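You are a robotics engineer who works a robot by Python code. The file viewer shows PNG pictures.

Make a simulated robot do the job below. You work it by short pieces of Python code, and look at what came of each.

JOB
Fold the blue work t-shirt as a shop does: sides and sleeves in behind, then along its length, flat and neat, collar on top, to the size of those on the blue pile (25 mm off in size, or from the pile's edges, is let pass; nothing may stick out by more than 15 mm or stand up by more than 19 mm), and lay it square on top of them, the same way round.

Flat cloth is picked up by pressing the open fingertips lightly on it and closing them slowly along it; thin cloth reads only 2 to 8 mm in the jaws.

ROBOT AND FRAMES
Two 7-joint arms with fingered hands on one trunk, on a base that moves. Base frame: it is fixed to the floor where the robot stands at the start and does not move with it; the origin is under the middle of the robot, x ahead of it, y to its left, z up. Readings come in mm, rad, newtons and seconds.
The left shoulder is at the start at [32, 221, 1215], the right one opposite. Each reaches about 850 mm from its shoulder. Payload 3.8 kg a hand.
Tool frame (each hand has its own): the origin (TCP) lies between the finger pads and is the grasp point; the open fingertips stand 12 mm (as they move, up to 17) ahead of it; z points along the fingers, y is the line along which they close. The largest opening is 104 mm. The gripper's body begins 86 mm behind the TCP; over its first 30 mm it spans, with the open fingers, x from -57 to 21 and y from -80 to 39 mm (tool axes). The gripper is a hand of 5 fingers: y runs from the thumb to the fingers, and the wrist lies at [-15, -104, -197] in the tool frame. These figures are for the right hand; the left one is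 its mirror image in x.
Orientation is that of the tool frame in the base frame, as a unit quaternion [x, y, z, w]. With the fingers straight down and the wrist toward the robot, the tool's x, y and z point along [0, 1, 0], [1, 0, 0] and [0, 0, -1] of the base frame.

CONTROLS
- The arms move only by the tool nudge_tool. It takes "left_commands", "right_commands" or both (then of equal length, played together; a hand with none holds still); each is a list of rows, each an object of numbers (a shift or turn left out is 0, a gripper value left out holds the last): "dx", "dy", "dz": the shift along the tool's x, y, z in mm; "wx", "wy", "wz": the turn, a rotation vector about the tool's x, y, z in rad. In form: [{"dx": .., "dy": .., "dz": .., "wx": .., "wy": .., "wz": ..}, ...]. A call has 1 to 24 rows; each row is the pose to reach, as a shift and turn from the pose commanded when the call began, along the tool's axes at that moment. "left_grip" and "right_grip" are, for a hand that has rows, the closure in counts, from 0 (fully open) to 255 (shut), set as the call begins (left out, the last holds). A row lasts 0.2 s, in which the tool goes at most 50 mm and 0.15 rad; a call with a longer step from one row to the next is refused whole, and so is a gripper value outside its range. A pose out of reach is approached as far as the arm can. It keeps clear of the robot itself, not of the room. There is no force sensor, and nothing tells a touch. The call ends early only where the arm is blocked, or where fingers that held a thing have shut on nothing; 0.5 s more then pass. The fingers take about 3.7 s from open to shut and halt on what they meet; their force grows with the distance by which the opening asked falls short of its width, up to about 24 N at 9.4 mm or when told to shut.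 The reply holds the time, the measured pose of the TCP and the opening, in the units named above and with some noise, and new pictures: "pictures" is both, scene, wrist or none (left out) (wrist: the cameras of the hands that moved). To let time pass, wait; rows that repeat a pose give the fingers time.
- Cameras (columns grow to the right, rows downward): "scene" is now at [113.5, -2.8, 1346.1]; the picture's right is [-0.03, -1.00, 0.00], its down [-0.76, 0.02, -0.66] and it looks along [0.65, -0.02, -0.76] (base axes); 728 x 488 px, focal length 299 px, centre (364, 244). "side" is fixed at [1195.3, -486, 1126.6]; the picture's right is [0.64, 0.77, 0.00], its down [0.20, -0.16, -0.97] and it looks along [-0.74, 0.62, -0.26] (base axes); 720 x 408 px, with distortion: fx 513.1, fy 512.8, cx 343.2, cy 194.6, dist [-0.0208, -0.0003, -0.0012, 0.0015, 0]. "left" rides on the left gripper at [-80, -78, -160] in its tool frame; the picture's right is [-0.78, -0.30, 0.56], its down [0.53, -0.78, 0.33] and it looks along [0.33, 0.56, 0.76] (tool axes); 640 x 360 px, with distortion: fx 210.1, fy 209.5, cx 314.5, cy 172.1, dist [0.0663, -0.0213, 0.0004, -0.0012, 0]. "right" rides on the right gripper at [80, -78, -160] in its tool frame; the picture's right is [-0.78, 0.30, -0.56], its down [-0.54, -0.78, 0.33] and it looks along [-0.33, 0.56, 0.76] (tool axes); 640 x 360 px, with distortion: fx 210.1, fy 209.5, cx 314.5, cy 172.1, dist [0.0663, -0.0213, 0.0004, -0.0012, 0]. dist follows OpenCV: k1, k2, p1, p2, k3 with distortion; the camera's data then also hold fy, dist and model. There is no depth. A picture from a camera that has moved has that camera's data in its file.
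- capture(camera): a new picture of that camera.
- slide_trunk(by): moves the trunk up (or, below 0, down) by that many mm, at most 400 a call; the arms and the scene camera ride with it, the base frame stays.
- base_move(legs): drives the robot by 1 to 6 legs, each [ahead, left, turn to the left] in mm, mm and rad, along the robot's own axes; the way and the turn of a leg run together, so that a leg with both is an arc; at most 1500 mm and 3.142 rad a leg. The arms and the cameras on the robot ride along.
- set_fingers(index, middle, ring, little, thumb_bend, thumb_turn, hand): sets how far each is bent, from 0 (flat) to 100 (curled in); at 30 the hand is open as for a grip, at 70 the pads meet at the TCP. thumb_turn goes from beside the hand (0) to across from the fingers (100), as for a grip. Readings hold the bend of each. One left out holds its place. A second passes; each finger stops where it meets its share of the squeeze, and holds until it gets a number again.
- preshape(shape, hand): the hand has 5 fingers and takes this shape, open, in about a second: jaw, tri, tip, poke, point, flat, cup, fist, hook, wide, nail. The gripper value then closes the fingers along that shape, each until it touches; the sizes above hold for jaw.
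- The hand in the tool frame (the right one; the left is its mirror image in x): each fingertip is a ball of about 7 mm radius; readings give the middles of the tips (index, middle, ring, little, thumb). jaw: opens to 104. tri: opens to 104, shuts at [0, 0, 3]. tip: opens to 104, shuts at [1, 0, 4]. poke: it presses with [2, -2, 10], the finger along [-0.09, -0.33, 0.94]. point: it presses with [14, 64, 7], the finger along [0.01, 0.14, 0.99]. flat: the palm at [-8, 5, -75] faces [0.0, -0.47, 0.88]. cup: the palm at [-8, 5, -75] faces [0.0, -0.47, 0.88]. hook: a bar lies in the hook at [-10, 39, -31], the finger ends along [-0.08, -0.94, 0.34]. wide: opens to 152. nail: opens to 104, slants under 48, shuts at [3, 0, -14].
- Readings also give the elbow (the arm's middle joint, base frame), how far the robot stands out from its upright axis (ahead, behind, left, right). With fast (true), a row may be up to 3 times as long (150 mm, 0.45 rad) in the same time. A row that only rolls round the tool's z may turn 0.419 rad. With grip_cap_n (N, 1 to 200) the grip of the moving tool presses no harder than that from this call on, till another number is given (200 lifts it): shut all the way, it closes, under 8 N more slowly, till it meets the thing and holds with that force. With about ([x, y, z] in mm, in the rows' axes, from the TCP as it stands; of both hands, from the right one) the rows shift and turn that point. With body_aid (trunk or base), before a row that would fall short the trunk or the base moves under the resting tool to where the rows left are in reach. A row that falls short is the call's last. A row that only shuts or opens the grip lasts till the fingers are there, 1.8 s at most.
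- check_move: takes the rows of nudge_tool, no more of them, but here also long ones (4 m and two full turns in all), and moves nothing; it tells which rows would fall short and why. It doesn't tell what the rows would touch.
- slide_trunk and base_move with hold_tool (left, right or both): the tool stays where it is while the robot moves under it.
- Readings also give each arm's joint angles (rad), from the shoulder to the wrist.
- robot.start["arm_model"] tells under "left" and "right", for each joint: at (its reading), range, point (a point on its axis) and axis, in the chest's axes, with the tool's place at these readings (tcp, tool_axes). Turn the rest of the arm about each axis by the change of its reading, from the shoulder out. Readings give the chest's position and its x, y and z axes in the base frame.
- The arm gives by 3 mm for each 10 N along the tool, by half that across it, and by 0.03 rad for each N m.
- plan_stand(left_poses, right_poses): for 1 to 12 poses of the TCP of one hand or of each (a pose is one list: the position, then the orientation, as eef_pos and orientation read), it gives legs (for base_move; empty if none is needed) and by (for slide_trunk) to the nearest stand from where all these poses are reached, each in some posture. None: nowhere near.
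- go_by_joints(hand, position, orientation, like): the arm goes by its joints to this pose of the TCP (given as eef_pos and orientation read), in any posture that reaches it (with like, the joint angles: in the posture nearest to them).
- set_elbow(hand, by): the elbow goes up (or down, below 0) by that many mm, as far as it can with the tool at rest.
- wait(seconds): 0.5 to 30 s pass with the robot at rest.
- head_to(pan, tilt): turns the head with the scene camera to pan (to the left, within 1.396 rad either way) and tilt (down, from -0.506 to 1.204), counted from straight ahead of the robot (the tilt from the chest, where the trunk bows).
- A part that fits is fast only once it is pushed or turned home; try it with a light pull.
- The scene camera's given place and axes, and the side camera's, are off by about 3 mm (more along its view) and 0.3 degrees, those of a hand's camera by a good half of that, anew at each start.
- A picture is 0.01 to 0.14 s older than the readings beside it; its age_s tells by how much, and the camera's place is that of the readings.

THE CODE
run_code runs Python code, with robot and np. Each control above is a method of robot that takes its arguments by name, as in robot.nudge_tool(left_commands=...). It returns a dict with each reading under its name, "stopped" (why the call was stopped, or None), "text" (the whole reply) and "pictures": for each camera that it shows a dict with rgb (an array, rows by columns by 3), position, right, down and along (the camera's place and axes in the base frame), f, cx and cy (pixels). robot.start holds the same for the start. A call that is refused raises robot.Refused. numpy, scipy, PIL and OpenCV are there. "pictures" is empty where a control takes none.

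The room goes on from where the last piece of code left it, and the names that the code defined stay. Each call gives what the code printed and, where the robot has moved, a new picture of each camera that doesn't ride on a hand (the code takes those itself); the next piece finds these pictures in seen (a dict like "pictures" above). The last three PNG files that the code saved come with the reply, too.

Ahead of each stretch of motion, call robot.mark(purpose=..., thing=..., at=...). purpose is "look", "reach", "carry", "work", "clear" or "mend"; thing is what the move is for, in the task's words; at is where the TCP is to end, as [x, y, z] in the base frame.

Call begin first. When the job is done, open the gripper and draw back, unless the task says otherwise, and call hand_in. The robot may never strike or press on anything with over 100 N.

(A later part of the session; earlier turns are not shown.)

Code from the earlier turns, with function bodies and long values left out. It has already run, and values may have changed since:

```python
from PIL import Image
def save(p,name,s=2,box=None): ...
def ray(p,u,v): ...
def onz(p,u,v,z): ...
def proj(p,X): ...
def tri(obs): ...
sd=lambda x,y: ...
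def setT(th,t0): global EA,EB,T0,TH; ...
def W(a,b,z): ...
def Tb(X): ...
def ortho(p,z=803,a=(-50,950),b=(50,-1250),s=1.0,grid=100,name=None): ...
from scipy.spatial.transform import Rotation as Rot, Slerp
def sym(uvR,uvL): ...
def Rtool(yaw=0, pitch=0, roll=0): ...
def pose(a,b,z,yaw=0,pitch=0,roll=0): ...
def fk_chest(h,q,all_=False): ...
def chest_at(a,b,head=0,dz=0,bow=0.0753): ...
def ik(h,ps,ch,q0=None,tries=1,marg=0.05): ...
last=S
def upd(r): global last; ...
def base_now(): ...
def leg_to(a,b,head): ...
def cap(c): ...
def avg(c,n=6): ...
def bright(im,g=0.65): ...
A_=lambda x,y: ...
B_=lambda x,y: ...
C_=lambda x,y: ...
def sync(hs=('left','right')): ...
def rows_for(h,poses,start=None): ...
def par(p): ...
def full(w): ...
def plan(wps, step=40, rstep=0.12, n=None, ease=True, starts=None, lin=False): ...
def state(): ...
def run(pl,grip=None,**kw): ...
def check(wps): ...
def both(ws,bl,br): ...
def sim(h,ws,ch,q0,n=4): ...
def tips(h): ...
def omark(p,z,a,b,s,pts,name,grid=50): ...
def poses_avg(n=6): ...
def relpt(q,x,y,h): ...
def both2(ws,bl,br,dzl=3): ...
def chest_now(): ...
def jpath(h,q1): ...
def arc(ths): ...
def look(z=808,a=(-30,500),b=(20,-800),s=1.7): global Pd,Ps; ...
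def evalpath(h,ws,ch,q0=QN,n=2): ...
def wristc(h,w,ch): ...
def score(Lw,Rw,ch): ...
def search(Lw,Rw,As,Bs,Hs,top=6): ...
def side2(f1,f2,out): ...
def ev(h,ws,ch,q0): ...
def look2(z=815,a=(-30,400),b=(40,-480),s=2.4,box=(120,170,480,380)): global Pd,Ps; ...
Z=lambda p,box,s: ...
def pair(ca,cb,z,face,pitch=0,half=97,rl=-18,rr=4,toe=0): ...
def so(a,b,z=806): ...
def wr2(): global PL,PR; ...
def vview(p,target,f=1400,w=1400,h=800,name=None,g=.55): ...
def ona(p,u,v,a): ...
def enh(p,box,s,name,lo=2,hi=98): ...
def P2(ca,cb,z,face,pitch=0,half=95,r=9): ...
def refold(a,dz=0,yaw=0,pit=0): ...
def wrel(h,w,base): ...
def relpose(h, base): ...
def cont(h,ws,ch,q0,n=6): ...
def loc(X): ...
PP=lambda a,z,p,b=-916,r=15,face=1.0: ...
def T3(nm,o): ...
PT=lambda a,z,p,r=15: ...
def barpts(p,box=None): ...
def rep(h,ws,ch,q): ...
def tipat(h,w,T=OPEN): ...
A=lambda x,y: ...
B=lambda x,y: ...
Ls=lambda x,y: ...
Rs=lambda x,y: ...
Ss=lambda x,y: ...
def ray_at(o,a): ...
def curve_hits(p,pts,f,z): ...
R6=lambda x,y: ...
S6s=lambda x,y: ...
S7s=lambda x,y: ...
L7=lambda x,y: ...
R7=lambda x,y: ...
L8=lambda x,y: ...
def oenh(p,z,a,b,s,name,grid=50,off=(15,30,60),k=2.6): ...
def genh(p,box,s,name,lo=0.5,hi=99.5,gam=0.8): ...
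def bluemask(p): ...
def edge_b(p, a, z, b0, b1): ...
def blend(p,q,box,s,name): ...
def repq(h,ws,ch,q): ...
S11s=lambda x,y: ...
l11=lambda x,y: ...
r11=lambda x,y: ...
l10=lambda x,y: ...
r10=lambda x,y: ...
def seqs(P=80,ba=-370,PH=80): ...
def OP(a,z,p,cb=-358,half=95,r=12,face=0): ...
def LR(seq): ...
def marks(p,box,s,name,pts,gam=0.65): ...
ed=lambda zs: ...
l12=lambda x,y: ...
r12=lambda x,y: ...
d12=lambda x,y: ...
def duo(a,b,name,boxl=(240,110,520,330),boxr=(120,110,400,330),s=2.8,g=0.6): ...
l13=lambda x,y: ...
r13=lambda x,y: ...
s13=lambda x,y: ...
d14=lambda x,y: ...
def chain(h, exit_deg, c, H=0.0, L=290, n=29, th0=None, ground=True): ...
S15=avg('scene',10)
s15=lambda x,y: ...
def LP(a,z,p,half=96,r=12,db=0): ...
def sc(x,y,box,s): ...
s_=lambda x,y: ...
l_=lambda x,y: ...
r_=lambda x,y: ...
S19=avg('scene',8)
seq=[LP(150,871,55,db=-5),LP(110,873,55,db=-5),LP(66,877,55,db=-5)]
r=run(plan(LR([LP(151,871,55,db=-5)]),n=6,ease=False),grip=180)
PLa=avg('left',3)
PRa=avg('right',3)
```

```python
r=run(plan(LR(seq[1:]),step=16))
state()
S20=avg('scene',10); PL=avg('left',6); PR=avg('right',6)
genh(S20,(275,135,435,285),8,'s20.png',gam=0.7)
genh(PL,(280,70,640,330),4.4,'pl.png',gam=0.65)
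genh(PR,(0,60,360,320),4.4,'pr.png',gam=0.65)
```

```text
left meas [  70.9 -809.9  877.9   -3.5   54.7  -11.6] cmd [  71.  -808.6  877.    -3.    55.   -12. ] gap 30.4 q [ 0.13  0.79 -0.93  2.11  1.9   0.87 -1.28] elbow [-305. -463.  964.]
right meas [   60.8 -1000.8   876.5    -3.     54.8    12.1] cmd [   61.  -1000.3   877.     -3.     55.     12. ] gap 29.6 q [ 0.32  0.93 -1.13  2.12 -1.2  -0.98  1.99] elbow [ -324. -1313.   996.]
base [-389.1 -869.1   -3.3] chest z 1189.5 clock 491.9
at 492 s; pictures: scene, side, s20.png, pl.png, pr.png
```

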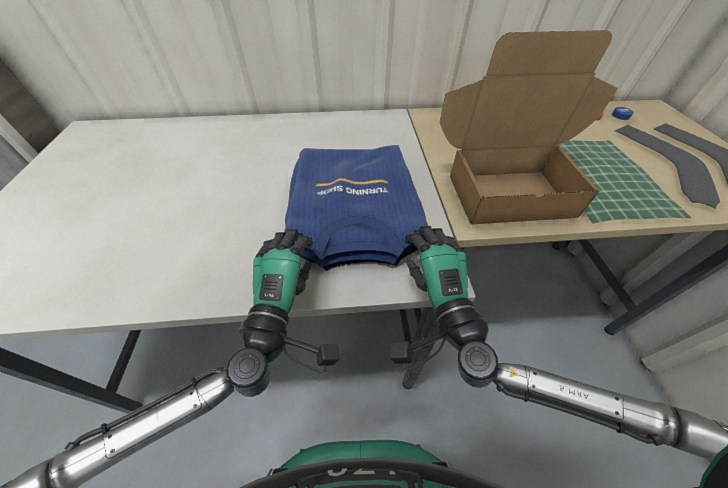

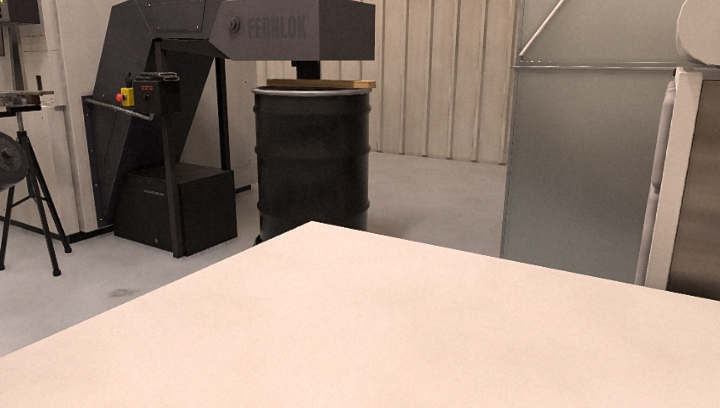

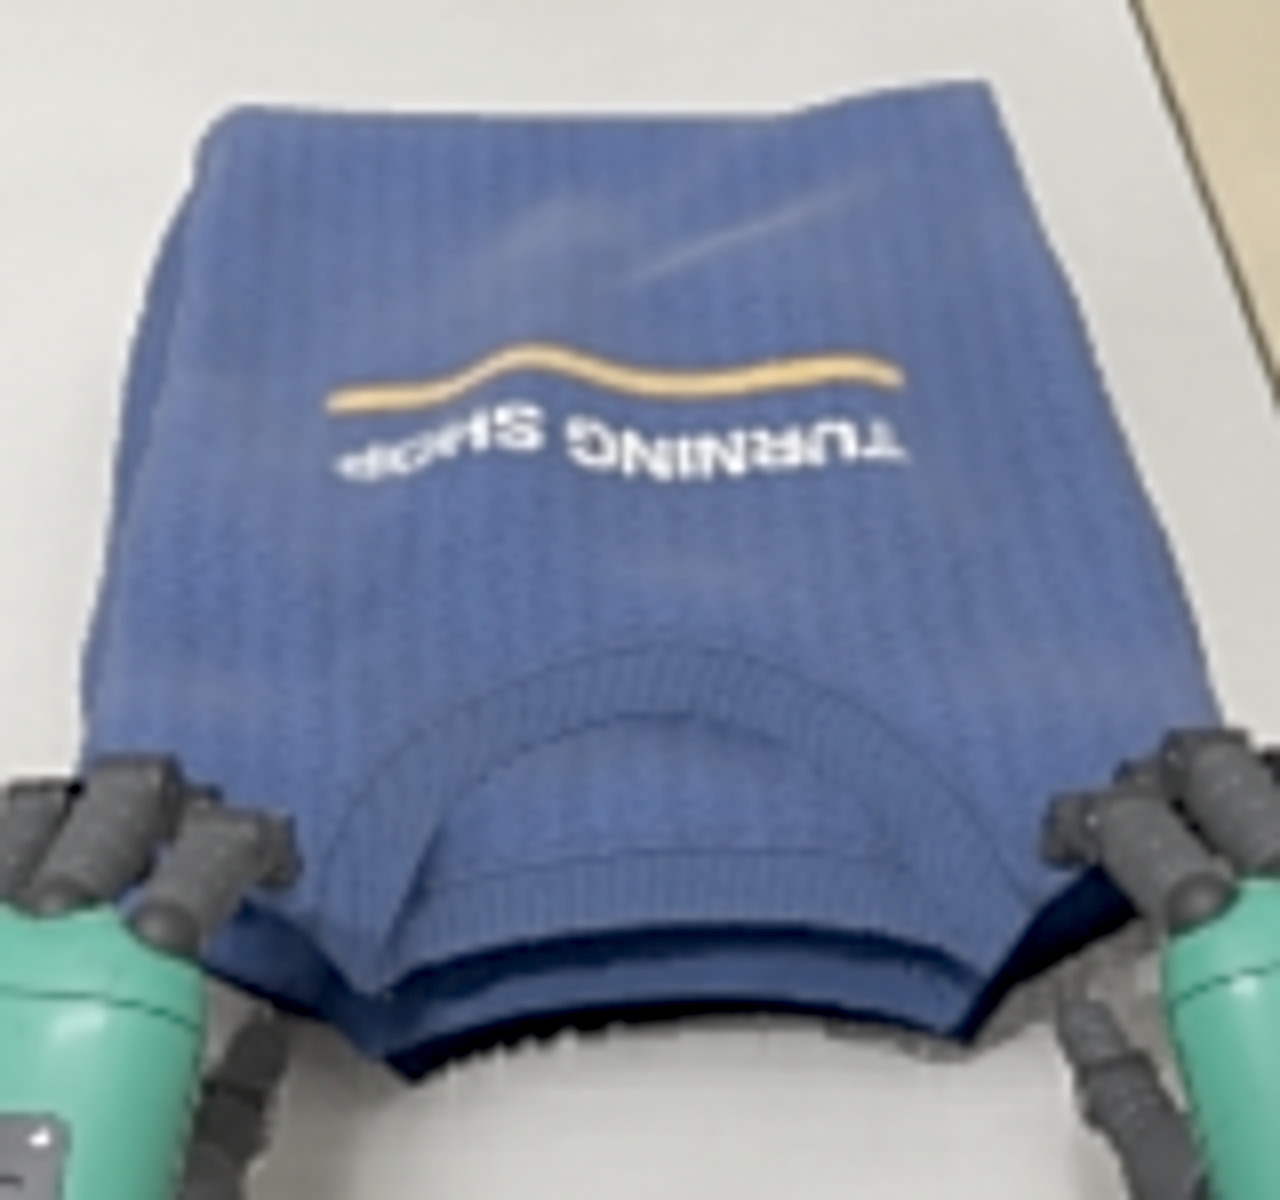

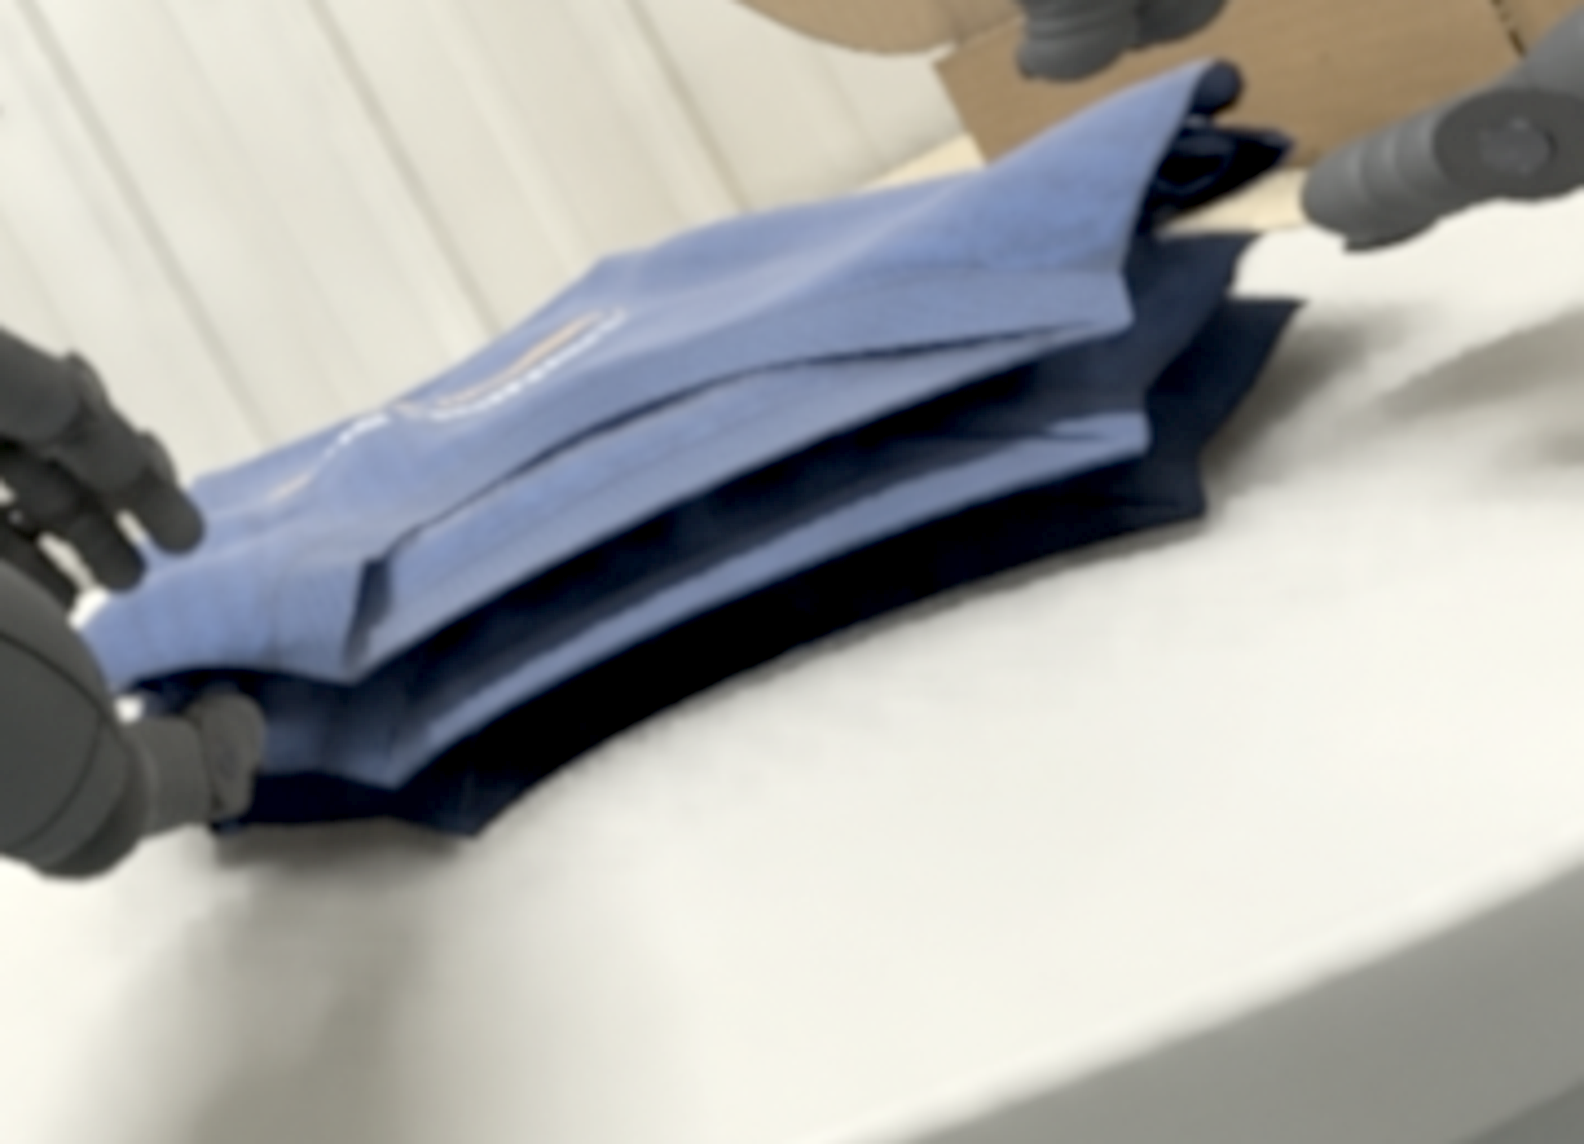

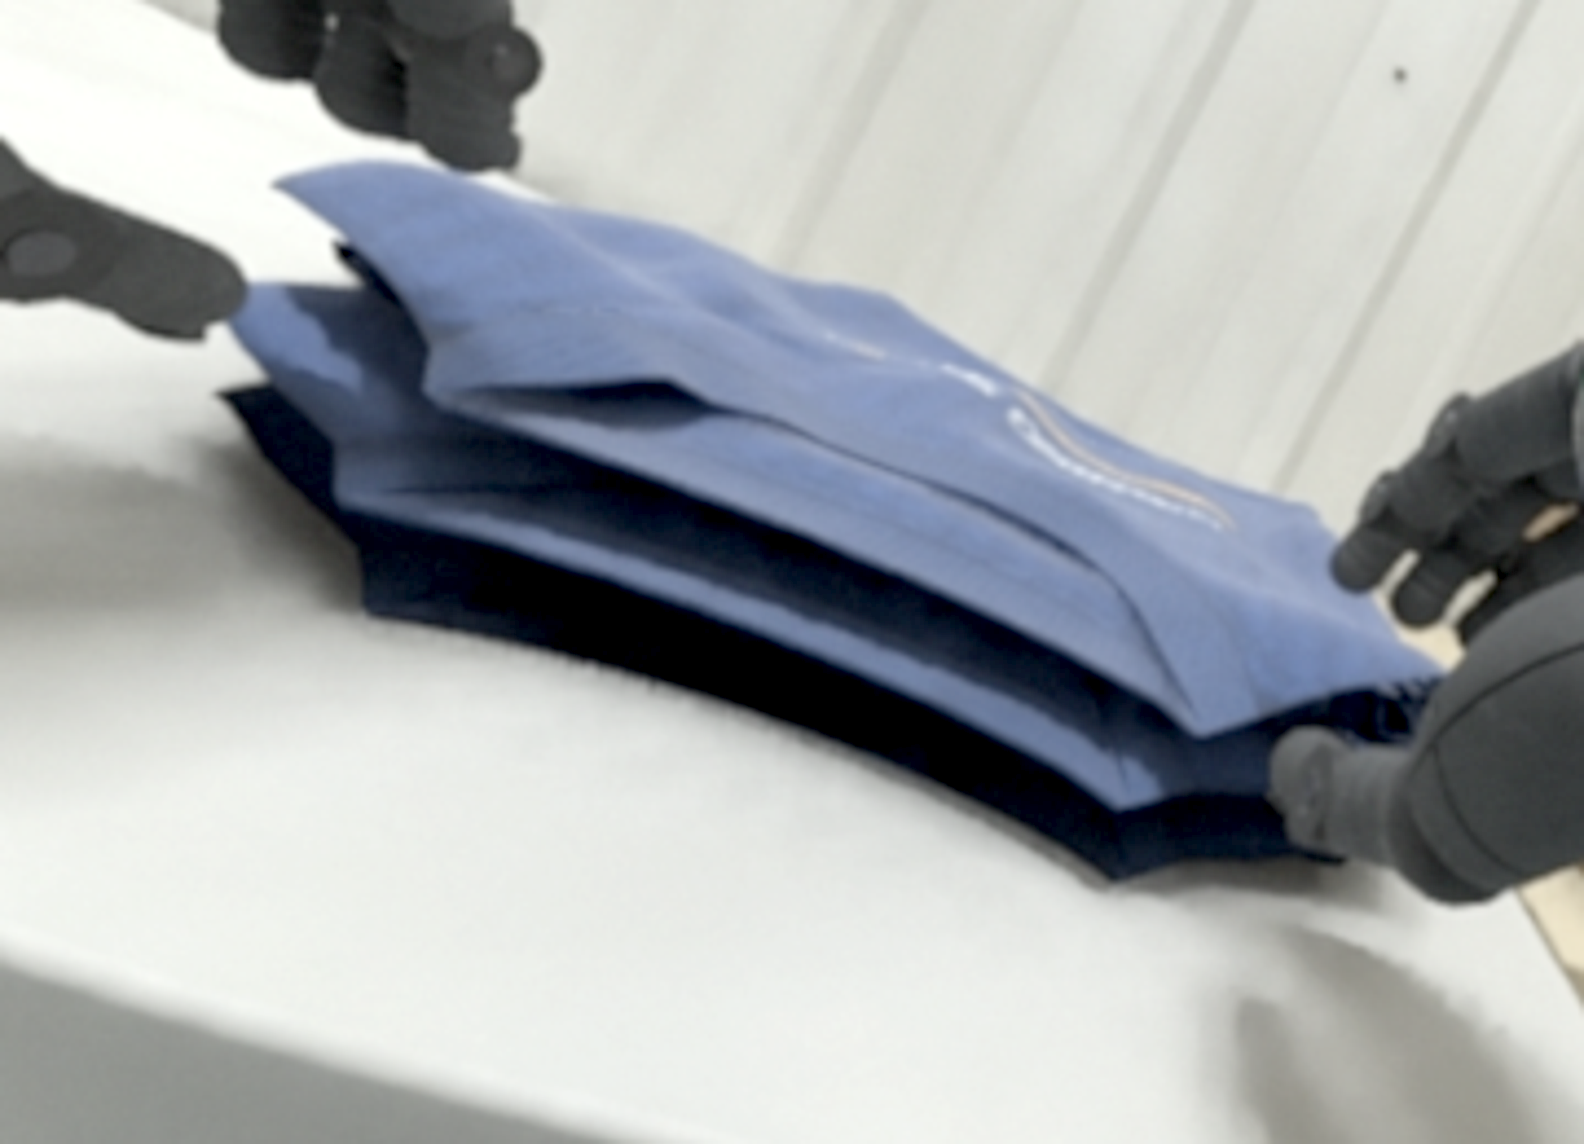

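```python
from scipy.optimize import least_squares
s_=lambda x,y:(0,)+sc(x,y,(275,135),8)
l_=lambda x,y:(1,)+sc(x,y,(280,70),4.4)
r_=lambda x,y:(2,)+sc(x,y,(0,60),4.4)
OB={'neckL':[s_(378,995),l_(350,682),r_(427,398)],'neckR':[s_(990,985),l_(1132,322),r_(1203,738)],
'pile neckL':[s_(375,1060),l_(395,787),r_(337,505)],'pile neckR':[s_(960,1030),l_(1148,450),r_(1122,810)],
'low neckL':[s_(412,1083),l_(475,835),r_(365,612)],'low neckR':[s_(965,1045),l_(1203,515),r_(1113,882)],
'kinkL':[s_(440,815),l_(368,560),r_(668,380)],'S':[s_(518,428),l_(372,420),r_(980,382)],'G':[s_(592,447),l_(448,412),r_(1020,420)],
'T':[s_(885,440),l_(615,317),r_(1210,522)],'strR':[s_(902,380),l_(597,313),r_(1233,525)],'strL':[s_(330,405),l_(268,495)],
'farR':[s_(988,83),l_(603,258),r_(1305,505)],'farL':[s_(235,107),l_(203,475),r_(880,293)]}
def adj(p,d):
    q=dict(p);R=Rot.from_rotvec(d[3:6]).as_matrix()
    q['position']=np.array(p['position'])+d[:3]
    for k in ('right','down','along'): q[k]=R@np.array(p[k])
    return q
def bundle(cams,OB,sp=3,sr=0.006,soft=('farR','farL')):
    names=list(OB);X0=np.array([tri([(cams[c],u,v) for c,u,v in OB[n]])[0] for n in names]);nc=len(cams)
    def f(x):
        cs=[adj(p,x[6*i:6*i+6]*[1,1,1,1e-3,1e-3,1e-3]) for i,p in enumerate(cams)];X=x[6*nc:].reshape(-1,3);r=[]
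        for n,P in zip(names,X):
            for c,u,v in OB[n]: r+=list((proj(cs[c],P)[0]-[u,v])/(2.0 if n in soft else 0.8))
        for i in range(nc): r+=list(x[6*i:6*i+3]/sp)+list(x[6*i+3:6*i+6]*1e-3/sr)
        return np.array(r)
    s=least_squares(f,np.r_[np.zeros(6*nc),X0.ravel()],loss='soft_l1')
    cs=[adj(p,s.x[6*i:6*i+6]*[1,1,1,1e-3,1e-3,1e-3]) for i,p in enumerate(cams)];X=s.x[6*nc:].reshape(-1,3)
    print(s.x[:6*nc].reshape(-1,6).round(1))
    for n,P in zip(names,X): print(n.ljust(12),Tb(P).round(1),[(proj(cs[c],P)[0]-[u,v]).round(1).tolist() for c,u,v in OB[n]])
    return cs
CS=bundle([S20,PL,PR],OB)
print([Tb(c['position']).round(0) for c in CS])
```

```text
[[-0.4 -0.4 -0.7 -3.4  2.5 -1.2]
 [ 0.5  2.8 -0.6  9.5  3.9  6.5]
 [-0.1 -2.   1.4 -2.7 -6.6 -3.6]]
neckL        [  81.1 -831.7  848.3] [[-0.7, -0.3], [0.4, -0.3], [-0.2, 0.1]]
neckR        [  70.7 -981.7  849.9] [[0.4, -0.7], [0.4, 0.4], [-0.2, -1.0]]
pile neckL   [  77.9 -829.6  826. ] [[-0.2, -0.4], [0.2, -0.4], [-0.2, 0.2]]
pile neckR   [  71.  -974.6  828.6] [[-0.4, 0.1], [-0.1, -0.1], [0.2, 0.2]]
low neckL    [  81.1 -838.8  808.5] [[0.6, 0.0], [-0.3, -0.1], [-0.1, 0.1]]
low neckR    [  75.8 -980.7  811.7] [[0.8, 1.0], [-0.3, -0.1], [-0.0, 0.1]]
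kinkL        [ 117.6 -847.5  861.2] [[-1.2, 2.9], [-0.2, 0.1], [0.7, -0.0]]
S            [ 249.4 -877.4  879. ] [[0.9, 0.1], [-0.3, 0.4], [0.1, -0.2]]
G            [ 245.8 -896.8  872.7] [[0.6, 0.4], [-5.0, 0.1], [0.4, 0.3]]
T            [ 248.2 -975.   870.1] [[-1.6, -0.4], [2.1, 0.2], [0.0, -0.5]]
strR         [ 275.8 -985.5  869.1] [[-0.8, -0.6], [5.7, -0.2], [-0.5, -0.2]]
strL         [ 275.7 -827.   869.2] [[2.1, -0.0], [-0.8, 0.3]]
farR         [  395.2 -1031.4   885.1] [[0.2, 0.5], [-1.0, 0.5], [1.3, 0.1]]
farL         [ 403.3 -792.1  883.1] [[-0.3, 0.8], [-2.3, 0.4], [1.9, 0.5]]
[array([-269., -880., 1314.]), array([-115., -841.,  914.]), array([-122., -948.,  914.])]
at 492 s; pictures: none, as the robot has not moved
```

```python
genh(S15,(275,135,435,285),6,'a.png',gam=0.5)
genh(S20,(275,135,435,285),6,'b.png',gam=0.5)
A_=Image.open('a.png');B_=Image.open('b.png');C_=Image.new('RGB',(A_.width*2,A_.height));C_.paste(A_,(0,0));C_.paste(B_,(A_.width,0));C_.save('c.png')
print(Tb(S15['position']),Tb(S20['position']))
print([k for k in last.keys()])
```

```text
[-267.73423169 -879.5645244  1314.41      ] [-268.35358816 -879.62614884 1314.7       ]
['stopped', 'text', 'clock', 'left_eef_pos', 'left_orientation', 'left_finger_gap', 'left_shape', 'left_bend', 'left_fingertips', 'left_joint angles', 'left_elbow', 'right_eef_pos', 'right_orientation', 'right_finger_gap', 'right_shape', 'right_bend', 'right_fingertips', 'right_joint angles', 'right_elbow', "left joints allow a turn about the tool's z of", "right joints allow a turn about the tool's z of", 'trunk travel left (down, up)', 'robot x, y, heading', 'stands out', 'chest position', 'chest axes', 'head pan, tilt', 'pictures']
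at 492 s; pictures: a.png, b.png, c.png
```

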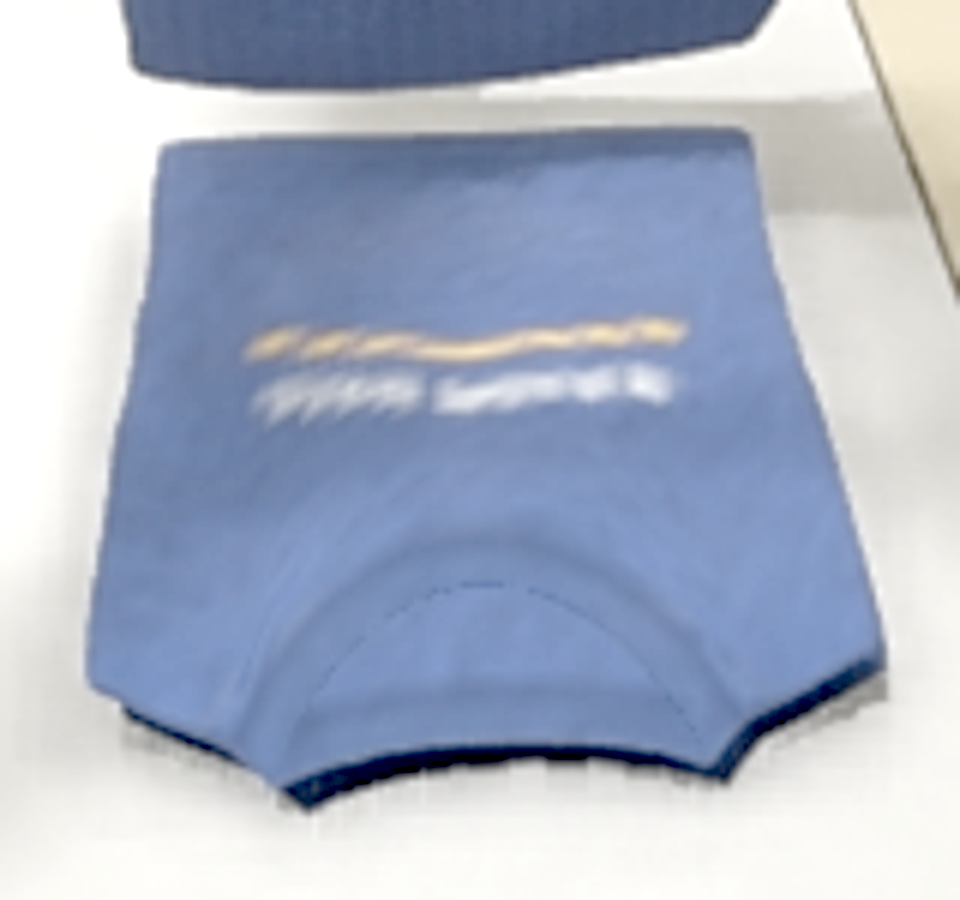

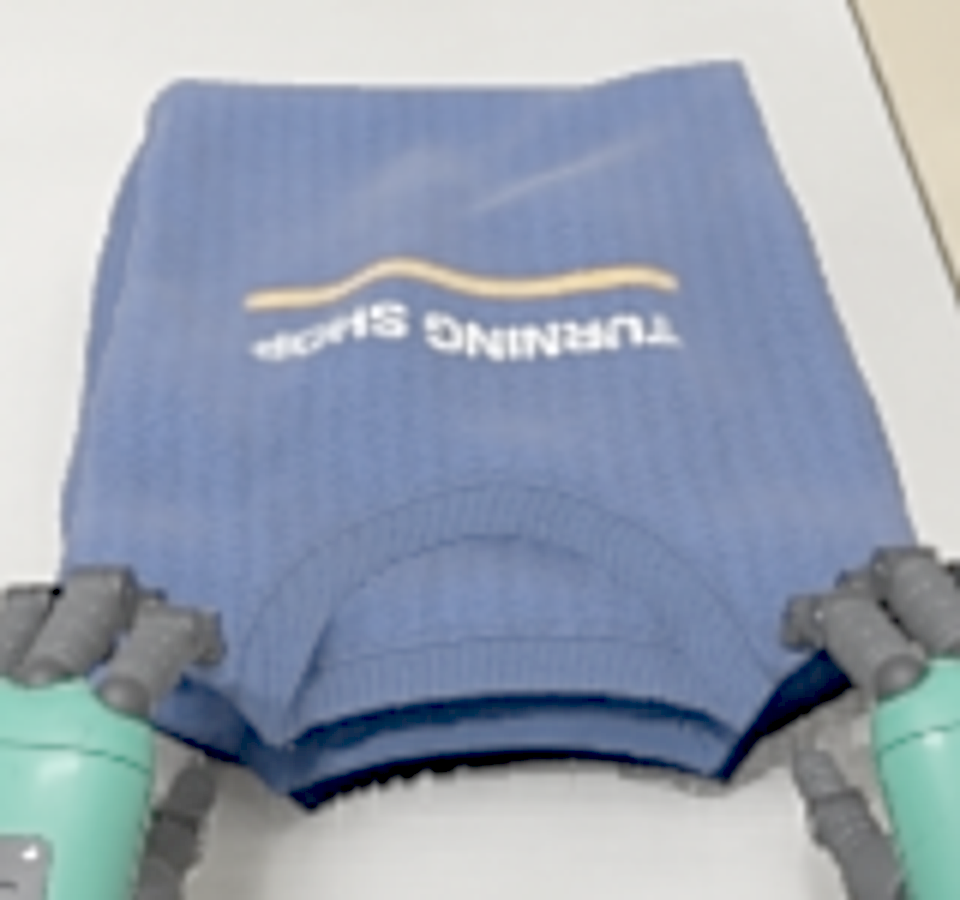

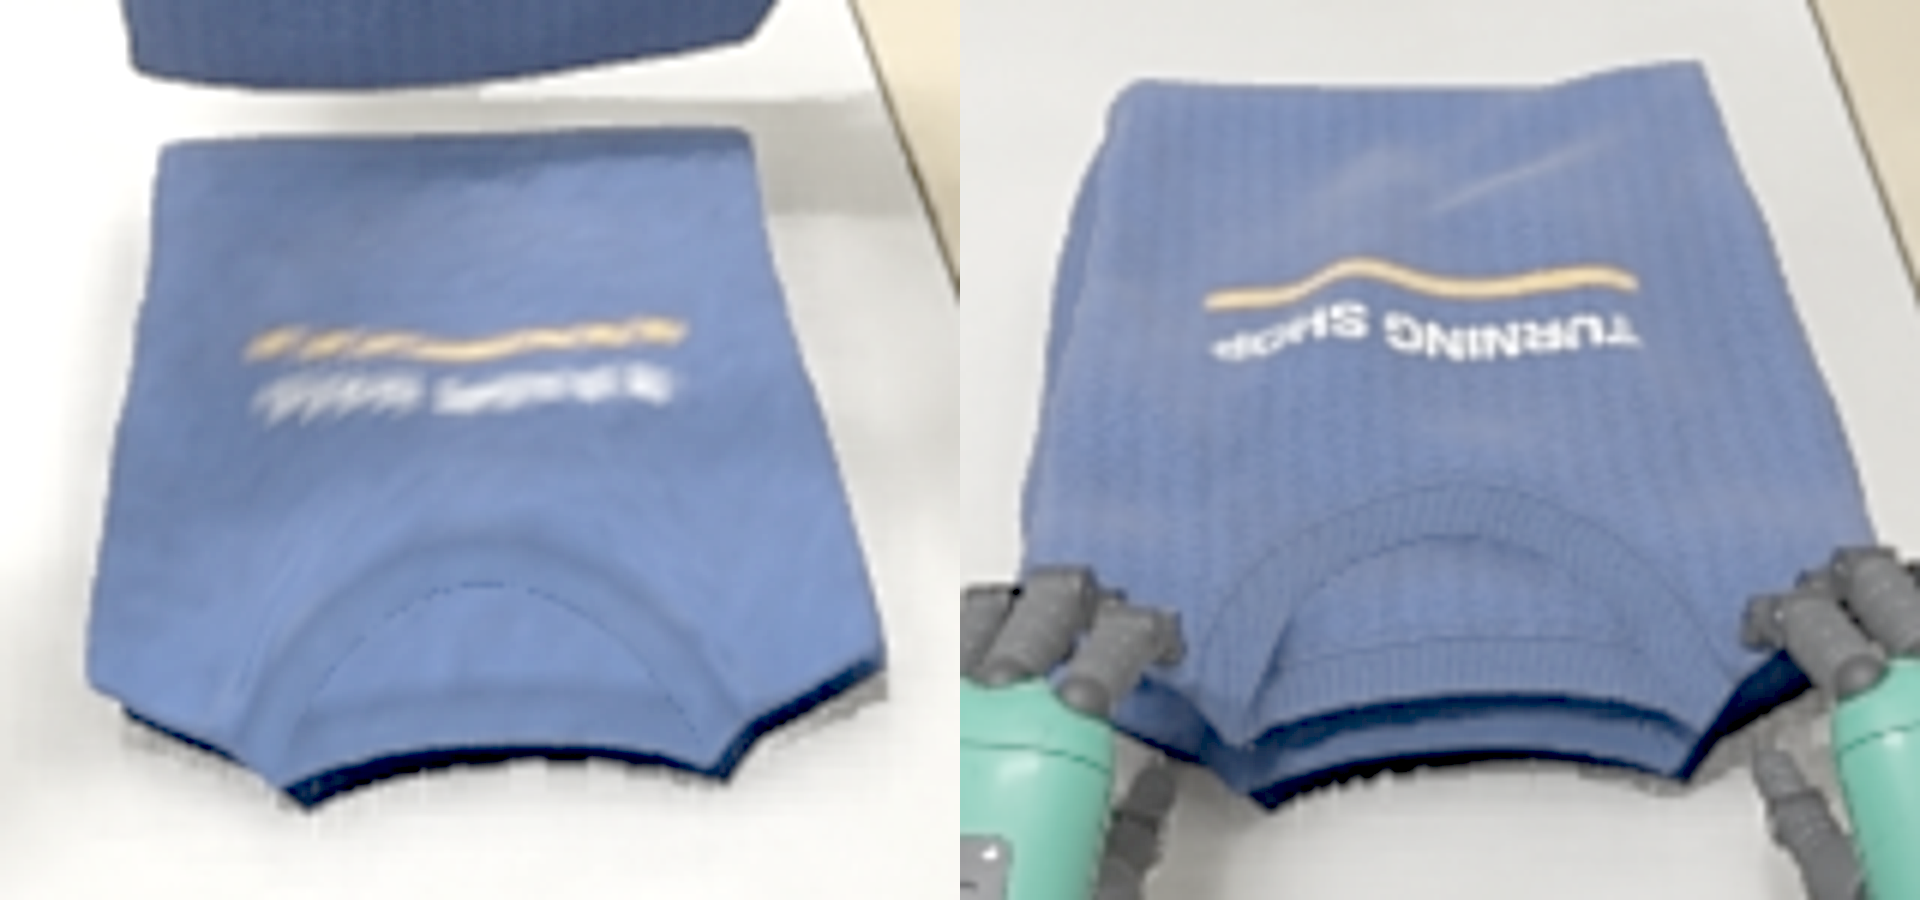

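```python
for nm,c,(x,y),box in [('hem R',1,(1293,143),(280,70)),('shoulder R',1,(1207,63),(280,70)),('sh R fold',1,(1243,88),(280,70)),('pile sh R',1,(1258,235),(280,70)),('low sh R',1,(1307,302),(280,70)),('shoulder L',2,(273,183),(0,60)),('low sh L',2,(217,393),(0,60)),('hem L?',2,(335,245),(0,60))]:
    u,v=sc(x,y,box,4.4)
    print(nm,[Tb(onz(CS[c],u,v,z)).round(0).tolist() for z in (812,830,840,845,850,860,870)])
genh(PL,(500,60,620,160),12,'pl.png',gam=0.45)
genh(PR,(30,80,170,190),10,'pr.png',gam=0.45)
print(last['left_fingertips'],last['left_bend'])
```

```text
hem R [[281.0, -1213.0, 812.0], [211.0, -1147.0, 830.0], [172.0, -1111.0, 840.0], [152.0, -1092.0, 845.0], [133.0, -1074.0, 850.0], [94.0, -1038.0, 860.0], [55.0, -1001.0, 870.0]]
shoulder R [[537.0, -1434.0, 812.0], [422.0, -1329.0, 830.0], [358.0, -1271.0, 840.0], [326.0, -1242.0, 845.0], [294.0, -1212.0, 850.0], [230.0, -1154.0, 860.0], [166.0, -1096.0, 870.0]]
sh R fold [[416.0, -1333.0, 812.0], [322.0, -1246.0, 830.0], [270.0, -1197.0, 840.0], [244.0, -1173.0, 845.0], [218.0, -1149.0, 850.0], [166.0, -1101.0, 860.0], [114.0, -1052.0, 870.0]]
pile sh R [[204.0, -1122.0, 812.0], [147.0, -1072.0, 830.0], [116.0, -1045.0, 840.0], [100.0, -1031.0, 845.0], [85.0, -1017.0, 850.0], [54.0, -989.0, 860.0], [22.0, -962.0, 870.0]]
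low sh R [[143.0, -1071.0, 812.0], [97.0, -1030.0, 830.0], [72.0, -1007.0, 840.0], [59.0, -996.0, 845.0], [47.0, -985.0, 850.0], [21.0, -962.0, 860.0], [-4.0, -940.0, 870.0]]
shoulder L [[372.0, -585.0, 812.0], [285.0, -649.0, 830.0], [236.0, -685.0, 840.0], [212.0, -703.0, 845.0], [188.0, -720.0, 850.0], [139.0, -756.0, 860.0], [90.0, -792.0, 870.0]]
low sh L [[141.0, -763.0, 812.0], [94.0, -796.0, 830.0], [69.0, -814.0, 840.0], [56.0, -823.0, 845.0], [43.0, -832.0, 850.0], [17.0, -851.0, 860.0], [-9.0, -869.0, 870.0]]
hem L? [[317.0, -650.0, 812.0], [239.0, -703.0, 830.0], [196.0, -732.0, 840.0], [175.0, -747.0, 845.0], [153.0, -761.0, 850.0], [110.0, -791.0, 860.0], [67.0, -820.0, 870.0]]
[[-5.6, 22.6, 3.5], [11.2, 22.2, 4.7], [27.8, 23.3, 0.2], [42.7, 24.7, -11.6], [0.2, -23.7, 3.7]] [58.0, 58.0, 58.0, 58.0, 58.0, 100.0]
at 492 s; pictures: pl.png, pr.png
```

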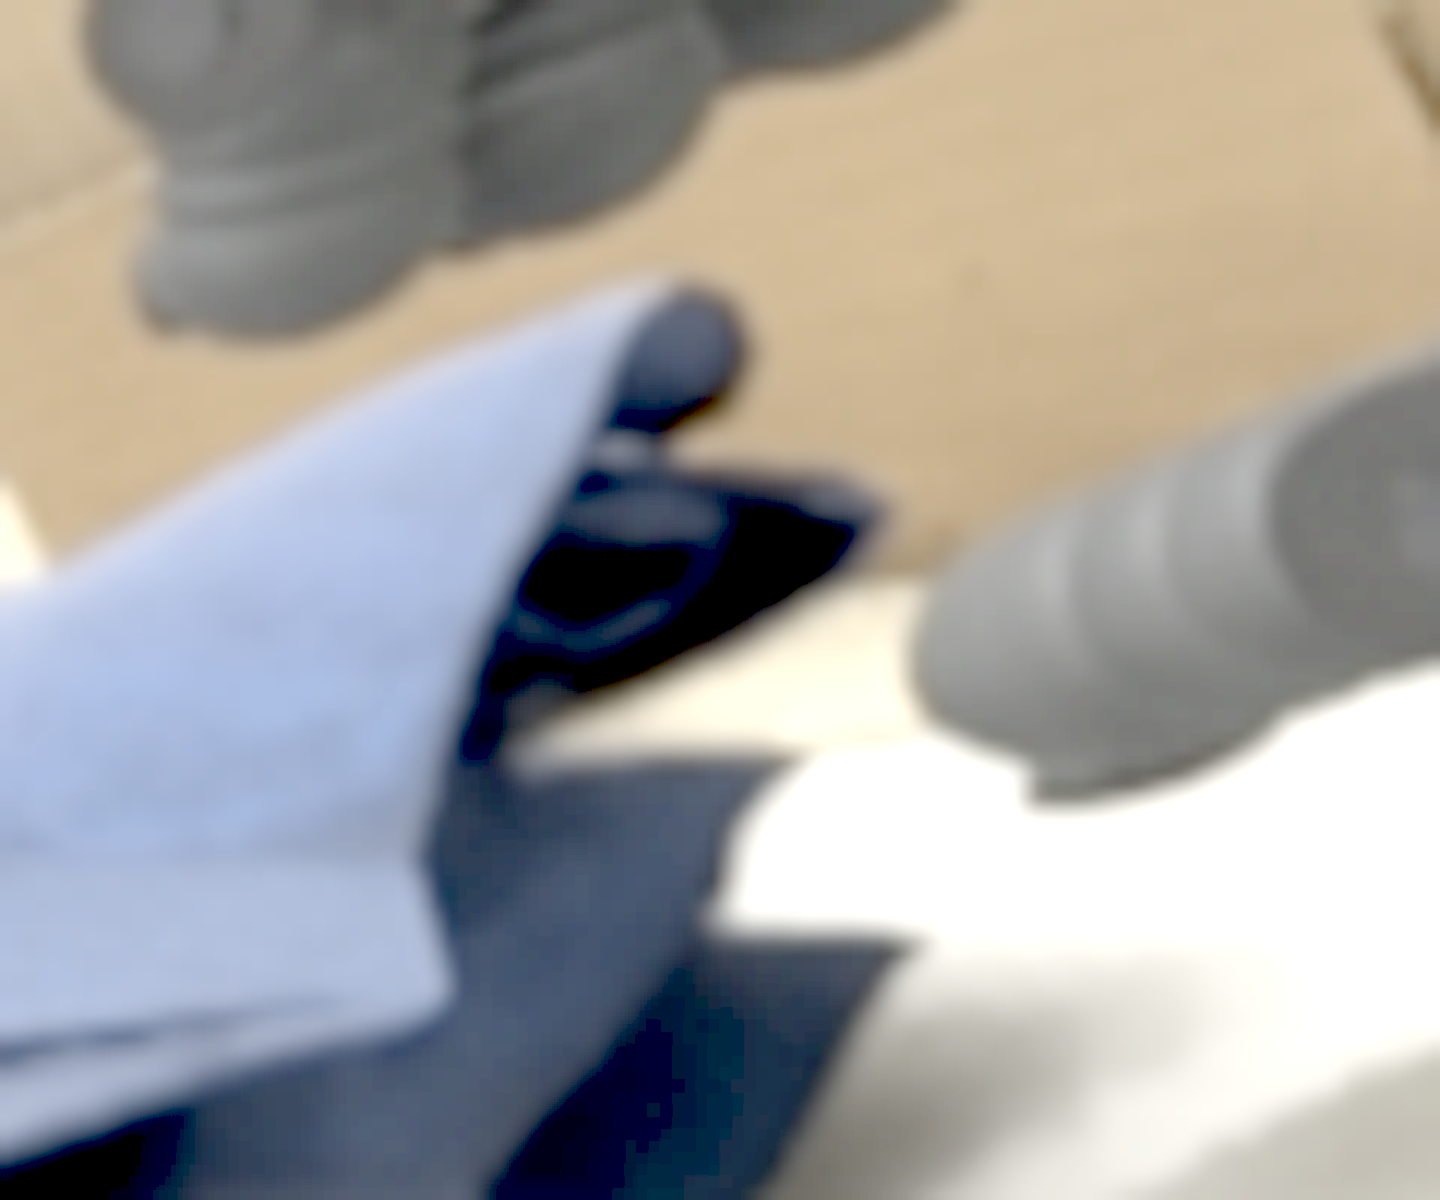

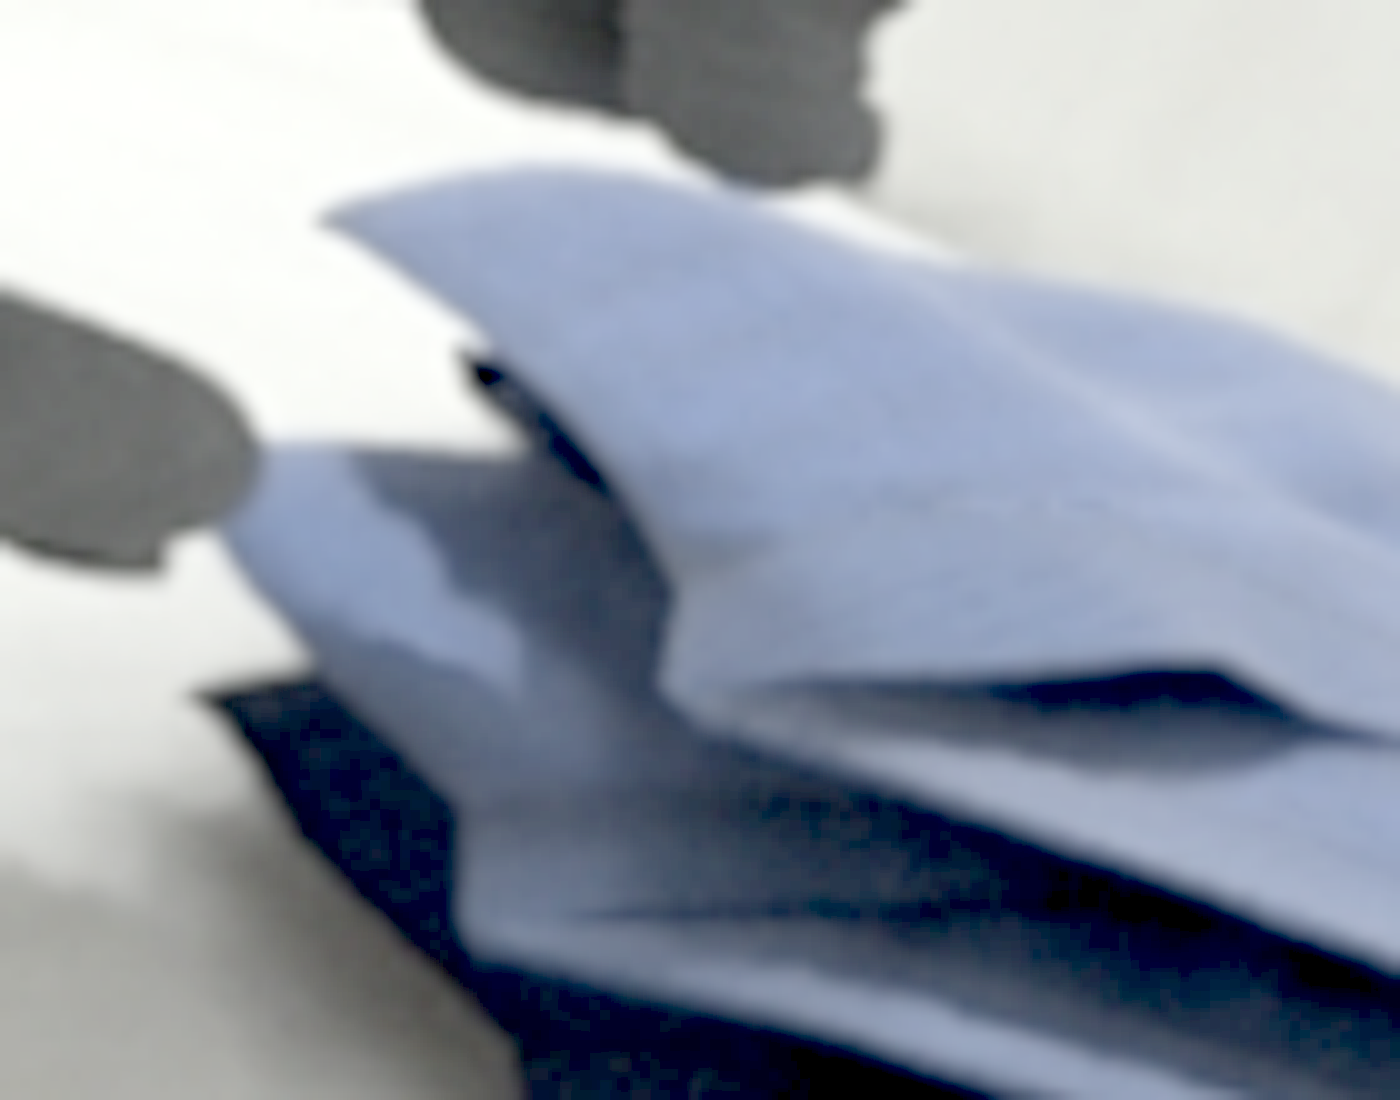

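```python
def tcp_for(pt_tool,abz,yaw,pitch,roll):
    R=Rtool(yaw,pitch,roll); X=np.array(W(*abz))-R.apply(pt_tool); return tuple(np.round(Tb(X),1))+(yaw,pitch,roll)
HL=tcp_for((29,102,-21),(420,-795,960),-18,20,0); HR=tcp_for((-29,102,-21),(410,-1025,960),12,20,0)
print(HL,HR)
PLs=tcp_for((29,102,-21),(420,-795,864),-18,20,0); PRs=tcp_for((-29,102,-21),(410,-1025,864),12,20,0)
wp={'left':[(78,-805,912,-6,50,-10),(180,-800,930,-12,36,-5),HL],'right':[(68,-1004,912,0,50,10),(170,-1014,930,6,36,5),HR]}
check({'left':wp['left']+[PLs],'right':wp['right']+[PRs]})
for h,sg in (('left',-1),('right',1)):
    for w in wp[h]:
        P=pose(*w);R=Rot.from_quat(P[3:]);print(h,'cam',Tb(np.array(P[:3])+R.apply([80*sg,-78,-160])).round(0),'wrist',Tb(np.array(P[:3])+R.apply([-15*sg,-104,-197])).round(0),'thumb',Tb(np.array(P[:3])+R.apply([0,-24,4])).round(0))
```

```text
(np.float64(326.7), np.float64(-795.2), np.float64(905.4), -18, 20, 0) (np.float64(317.2), np.float64(-1015.1), np.float64(905.4), 12, 20, 0)
left hand would fall short: row 2, 3, 4 (row 2: joint 5 at its end (1 is at the shoulder); short by 19.0 mm and 0.052 rad; another posture of the arm reaches the last pose; with body_aid the robot looks for a place from which the rows are in reach)
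left fingertips at the last pose, as now bent (base frame): [[947.0, -540.0, 814.0], [947.0, -523.0, 814.0], [947.0, -506.0, 818.0], [944.0, -492.0, 830.0], [904.0, -534.0, 799.0]]
right fingertips at the last pose, as now bent (base frame): [[999.0, -730.0, 812.0], [1009.0, -744.0, 813.0], [1016.0, -759.0, 816.0], [1022.0, -774.0, 828.0], [965.0, -756.0, 798.0]]
left cam [-108. -837.  962.] wrist [-129. -734.  955.] thumb [  66. -804.  891.]
left cam [   9. -831. 1019.] wrist [  -8. -727. 1027.] thumb [ 163. -797.  913.]
left cam [ 180. -832. 1029.] wrist [ 174. -730. 1055.] thumb [ 307. -789.  893.]
right cam [-113. -953.  962.] wrist [ -145. -1053.   955.] thumb [   56. -1003.   891.]
right cam [   3. -965. 1019.] wrist [  -24. -1067.  1027.] thumb [  153. -1015.   913.]
right cam [ 175. -963. 1029.] wrist [  159. -1064.  1055.] thumb [  296. -1020.   893.]
at 492 s; pictures: scene, side
```

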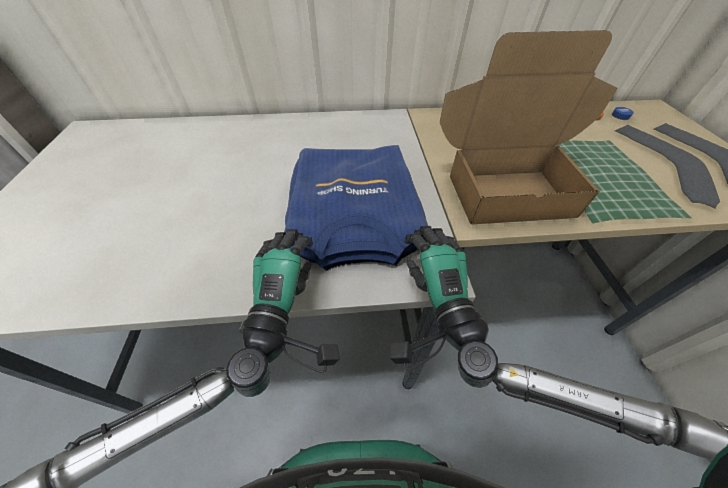

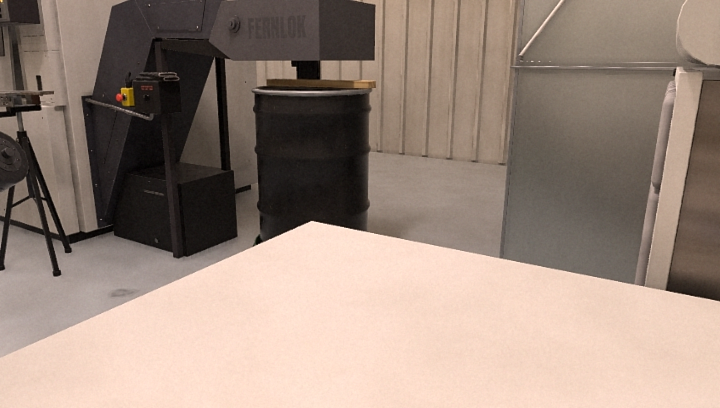

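```python
HR=tcp_for((-29,102,-21),(410,-1025,978),5,20,0)
wr=[(68,-1003,914,-1,50,10),(170,-1006,934,2,36,5),HR]
rr=robot.check_move(right_commands=rows_for('right',[pose(*w) for w in wr+[tcp_for((-29,102,-21),(410,-1025,860),5,20,0)]]));print(rr['text'][:200])
if rr['text'].startswith('every row'):
    robot.mark(purpose='reach',thing='far fold of the blue t-shirt (to pat it flat)',at=[float(x) for x in W(*HR[:3])])
    r=run(plan({'right':wr},step=30))
    state()
    PR21=avg('right',6); S21=avg('scene',8)
    upd(robot.preshape(shape='flat',hand='right'))
    print(last['right_fingertips']); print(tips('right').round(0))
    PR22=avg('right',6); PL22=avg('left',6); S22=avg('scene',8)
    genh(S22,(275,105,475,285),6,'s22.png',gam=0.7)
    genh(PR22,(0,60,480,360),3.4,'pr.png',gam=0.65)
    genh(PL22,(280,40,640,300),4.4,'pl.png',gam=0.65)
```

```text
every row is in reach
right fingertips at the last pose, as now bent (base frame): [[1000.0, -721.0, 808.0], [1007.0, -736.0, 809.0], [1012.0, -751.0, 813.0], [1016.0, -767.0, 824.0], [963.0, -743.0, 
left meas [  71.6 -809.6  877.9   -3.5   54.7  -11.8] cmd [  71.  -808.6  877.    -3.    55.   -12. ] gap 30.4 q [ 0.14  0.79 -0.93  2.11  1.9   0.87 -1.28] elbow [-304. -463.  964.]
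right meas [  319.5 -1004.3   922.6     5.3    19.6    -0. ] cmd [  319.1 -1003.8   923.4     5.     20.     -0. ] gap 29.6 q [ 1.18  0.44 -1.12  1.25  0.45 -0.82  0.78] elbow [ -123. -1208.  1068.]
base [-389.1 -869.1   -3.3] chest z 1189.6 clock 494.8
[[10.9, 91.4, -19.0], [-10.5, 99.7, -12.3], [-32.1, 94.9, -21.1], [-53.2, 70.4, -29.7], [45.7, 54.5, -46.1]]
[[  398.  -986.   971.]
 [  410. -1007.   968.]
 [  404. -1029.   975.]
 [  380. -1052.   975.]
 [  351.  -955.   984.]]
at 496 s; pictures: scene, side, s22.png, pr.png, pl.png
```

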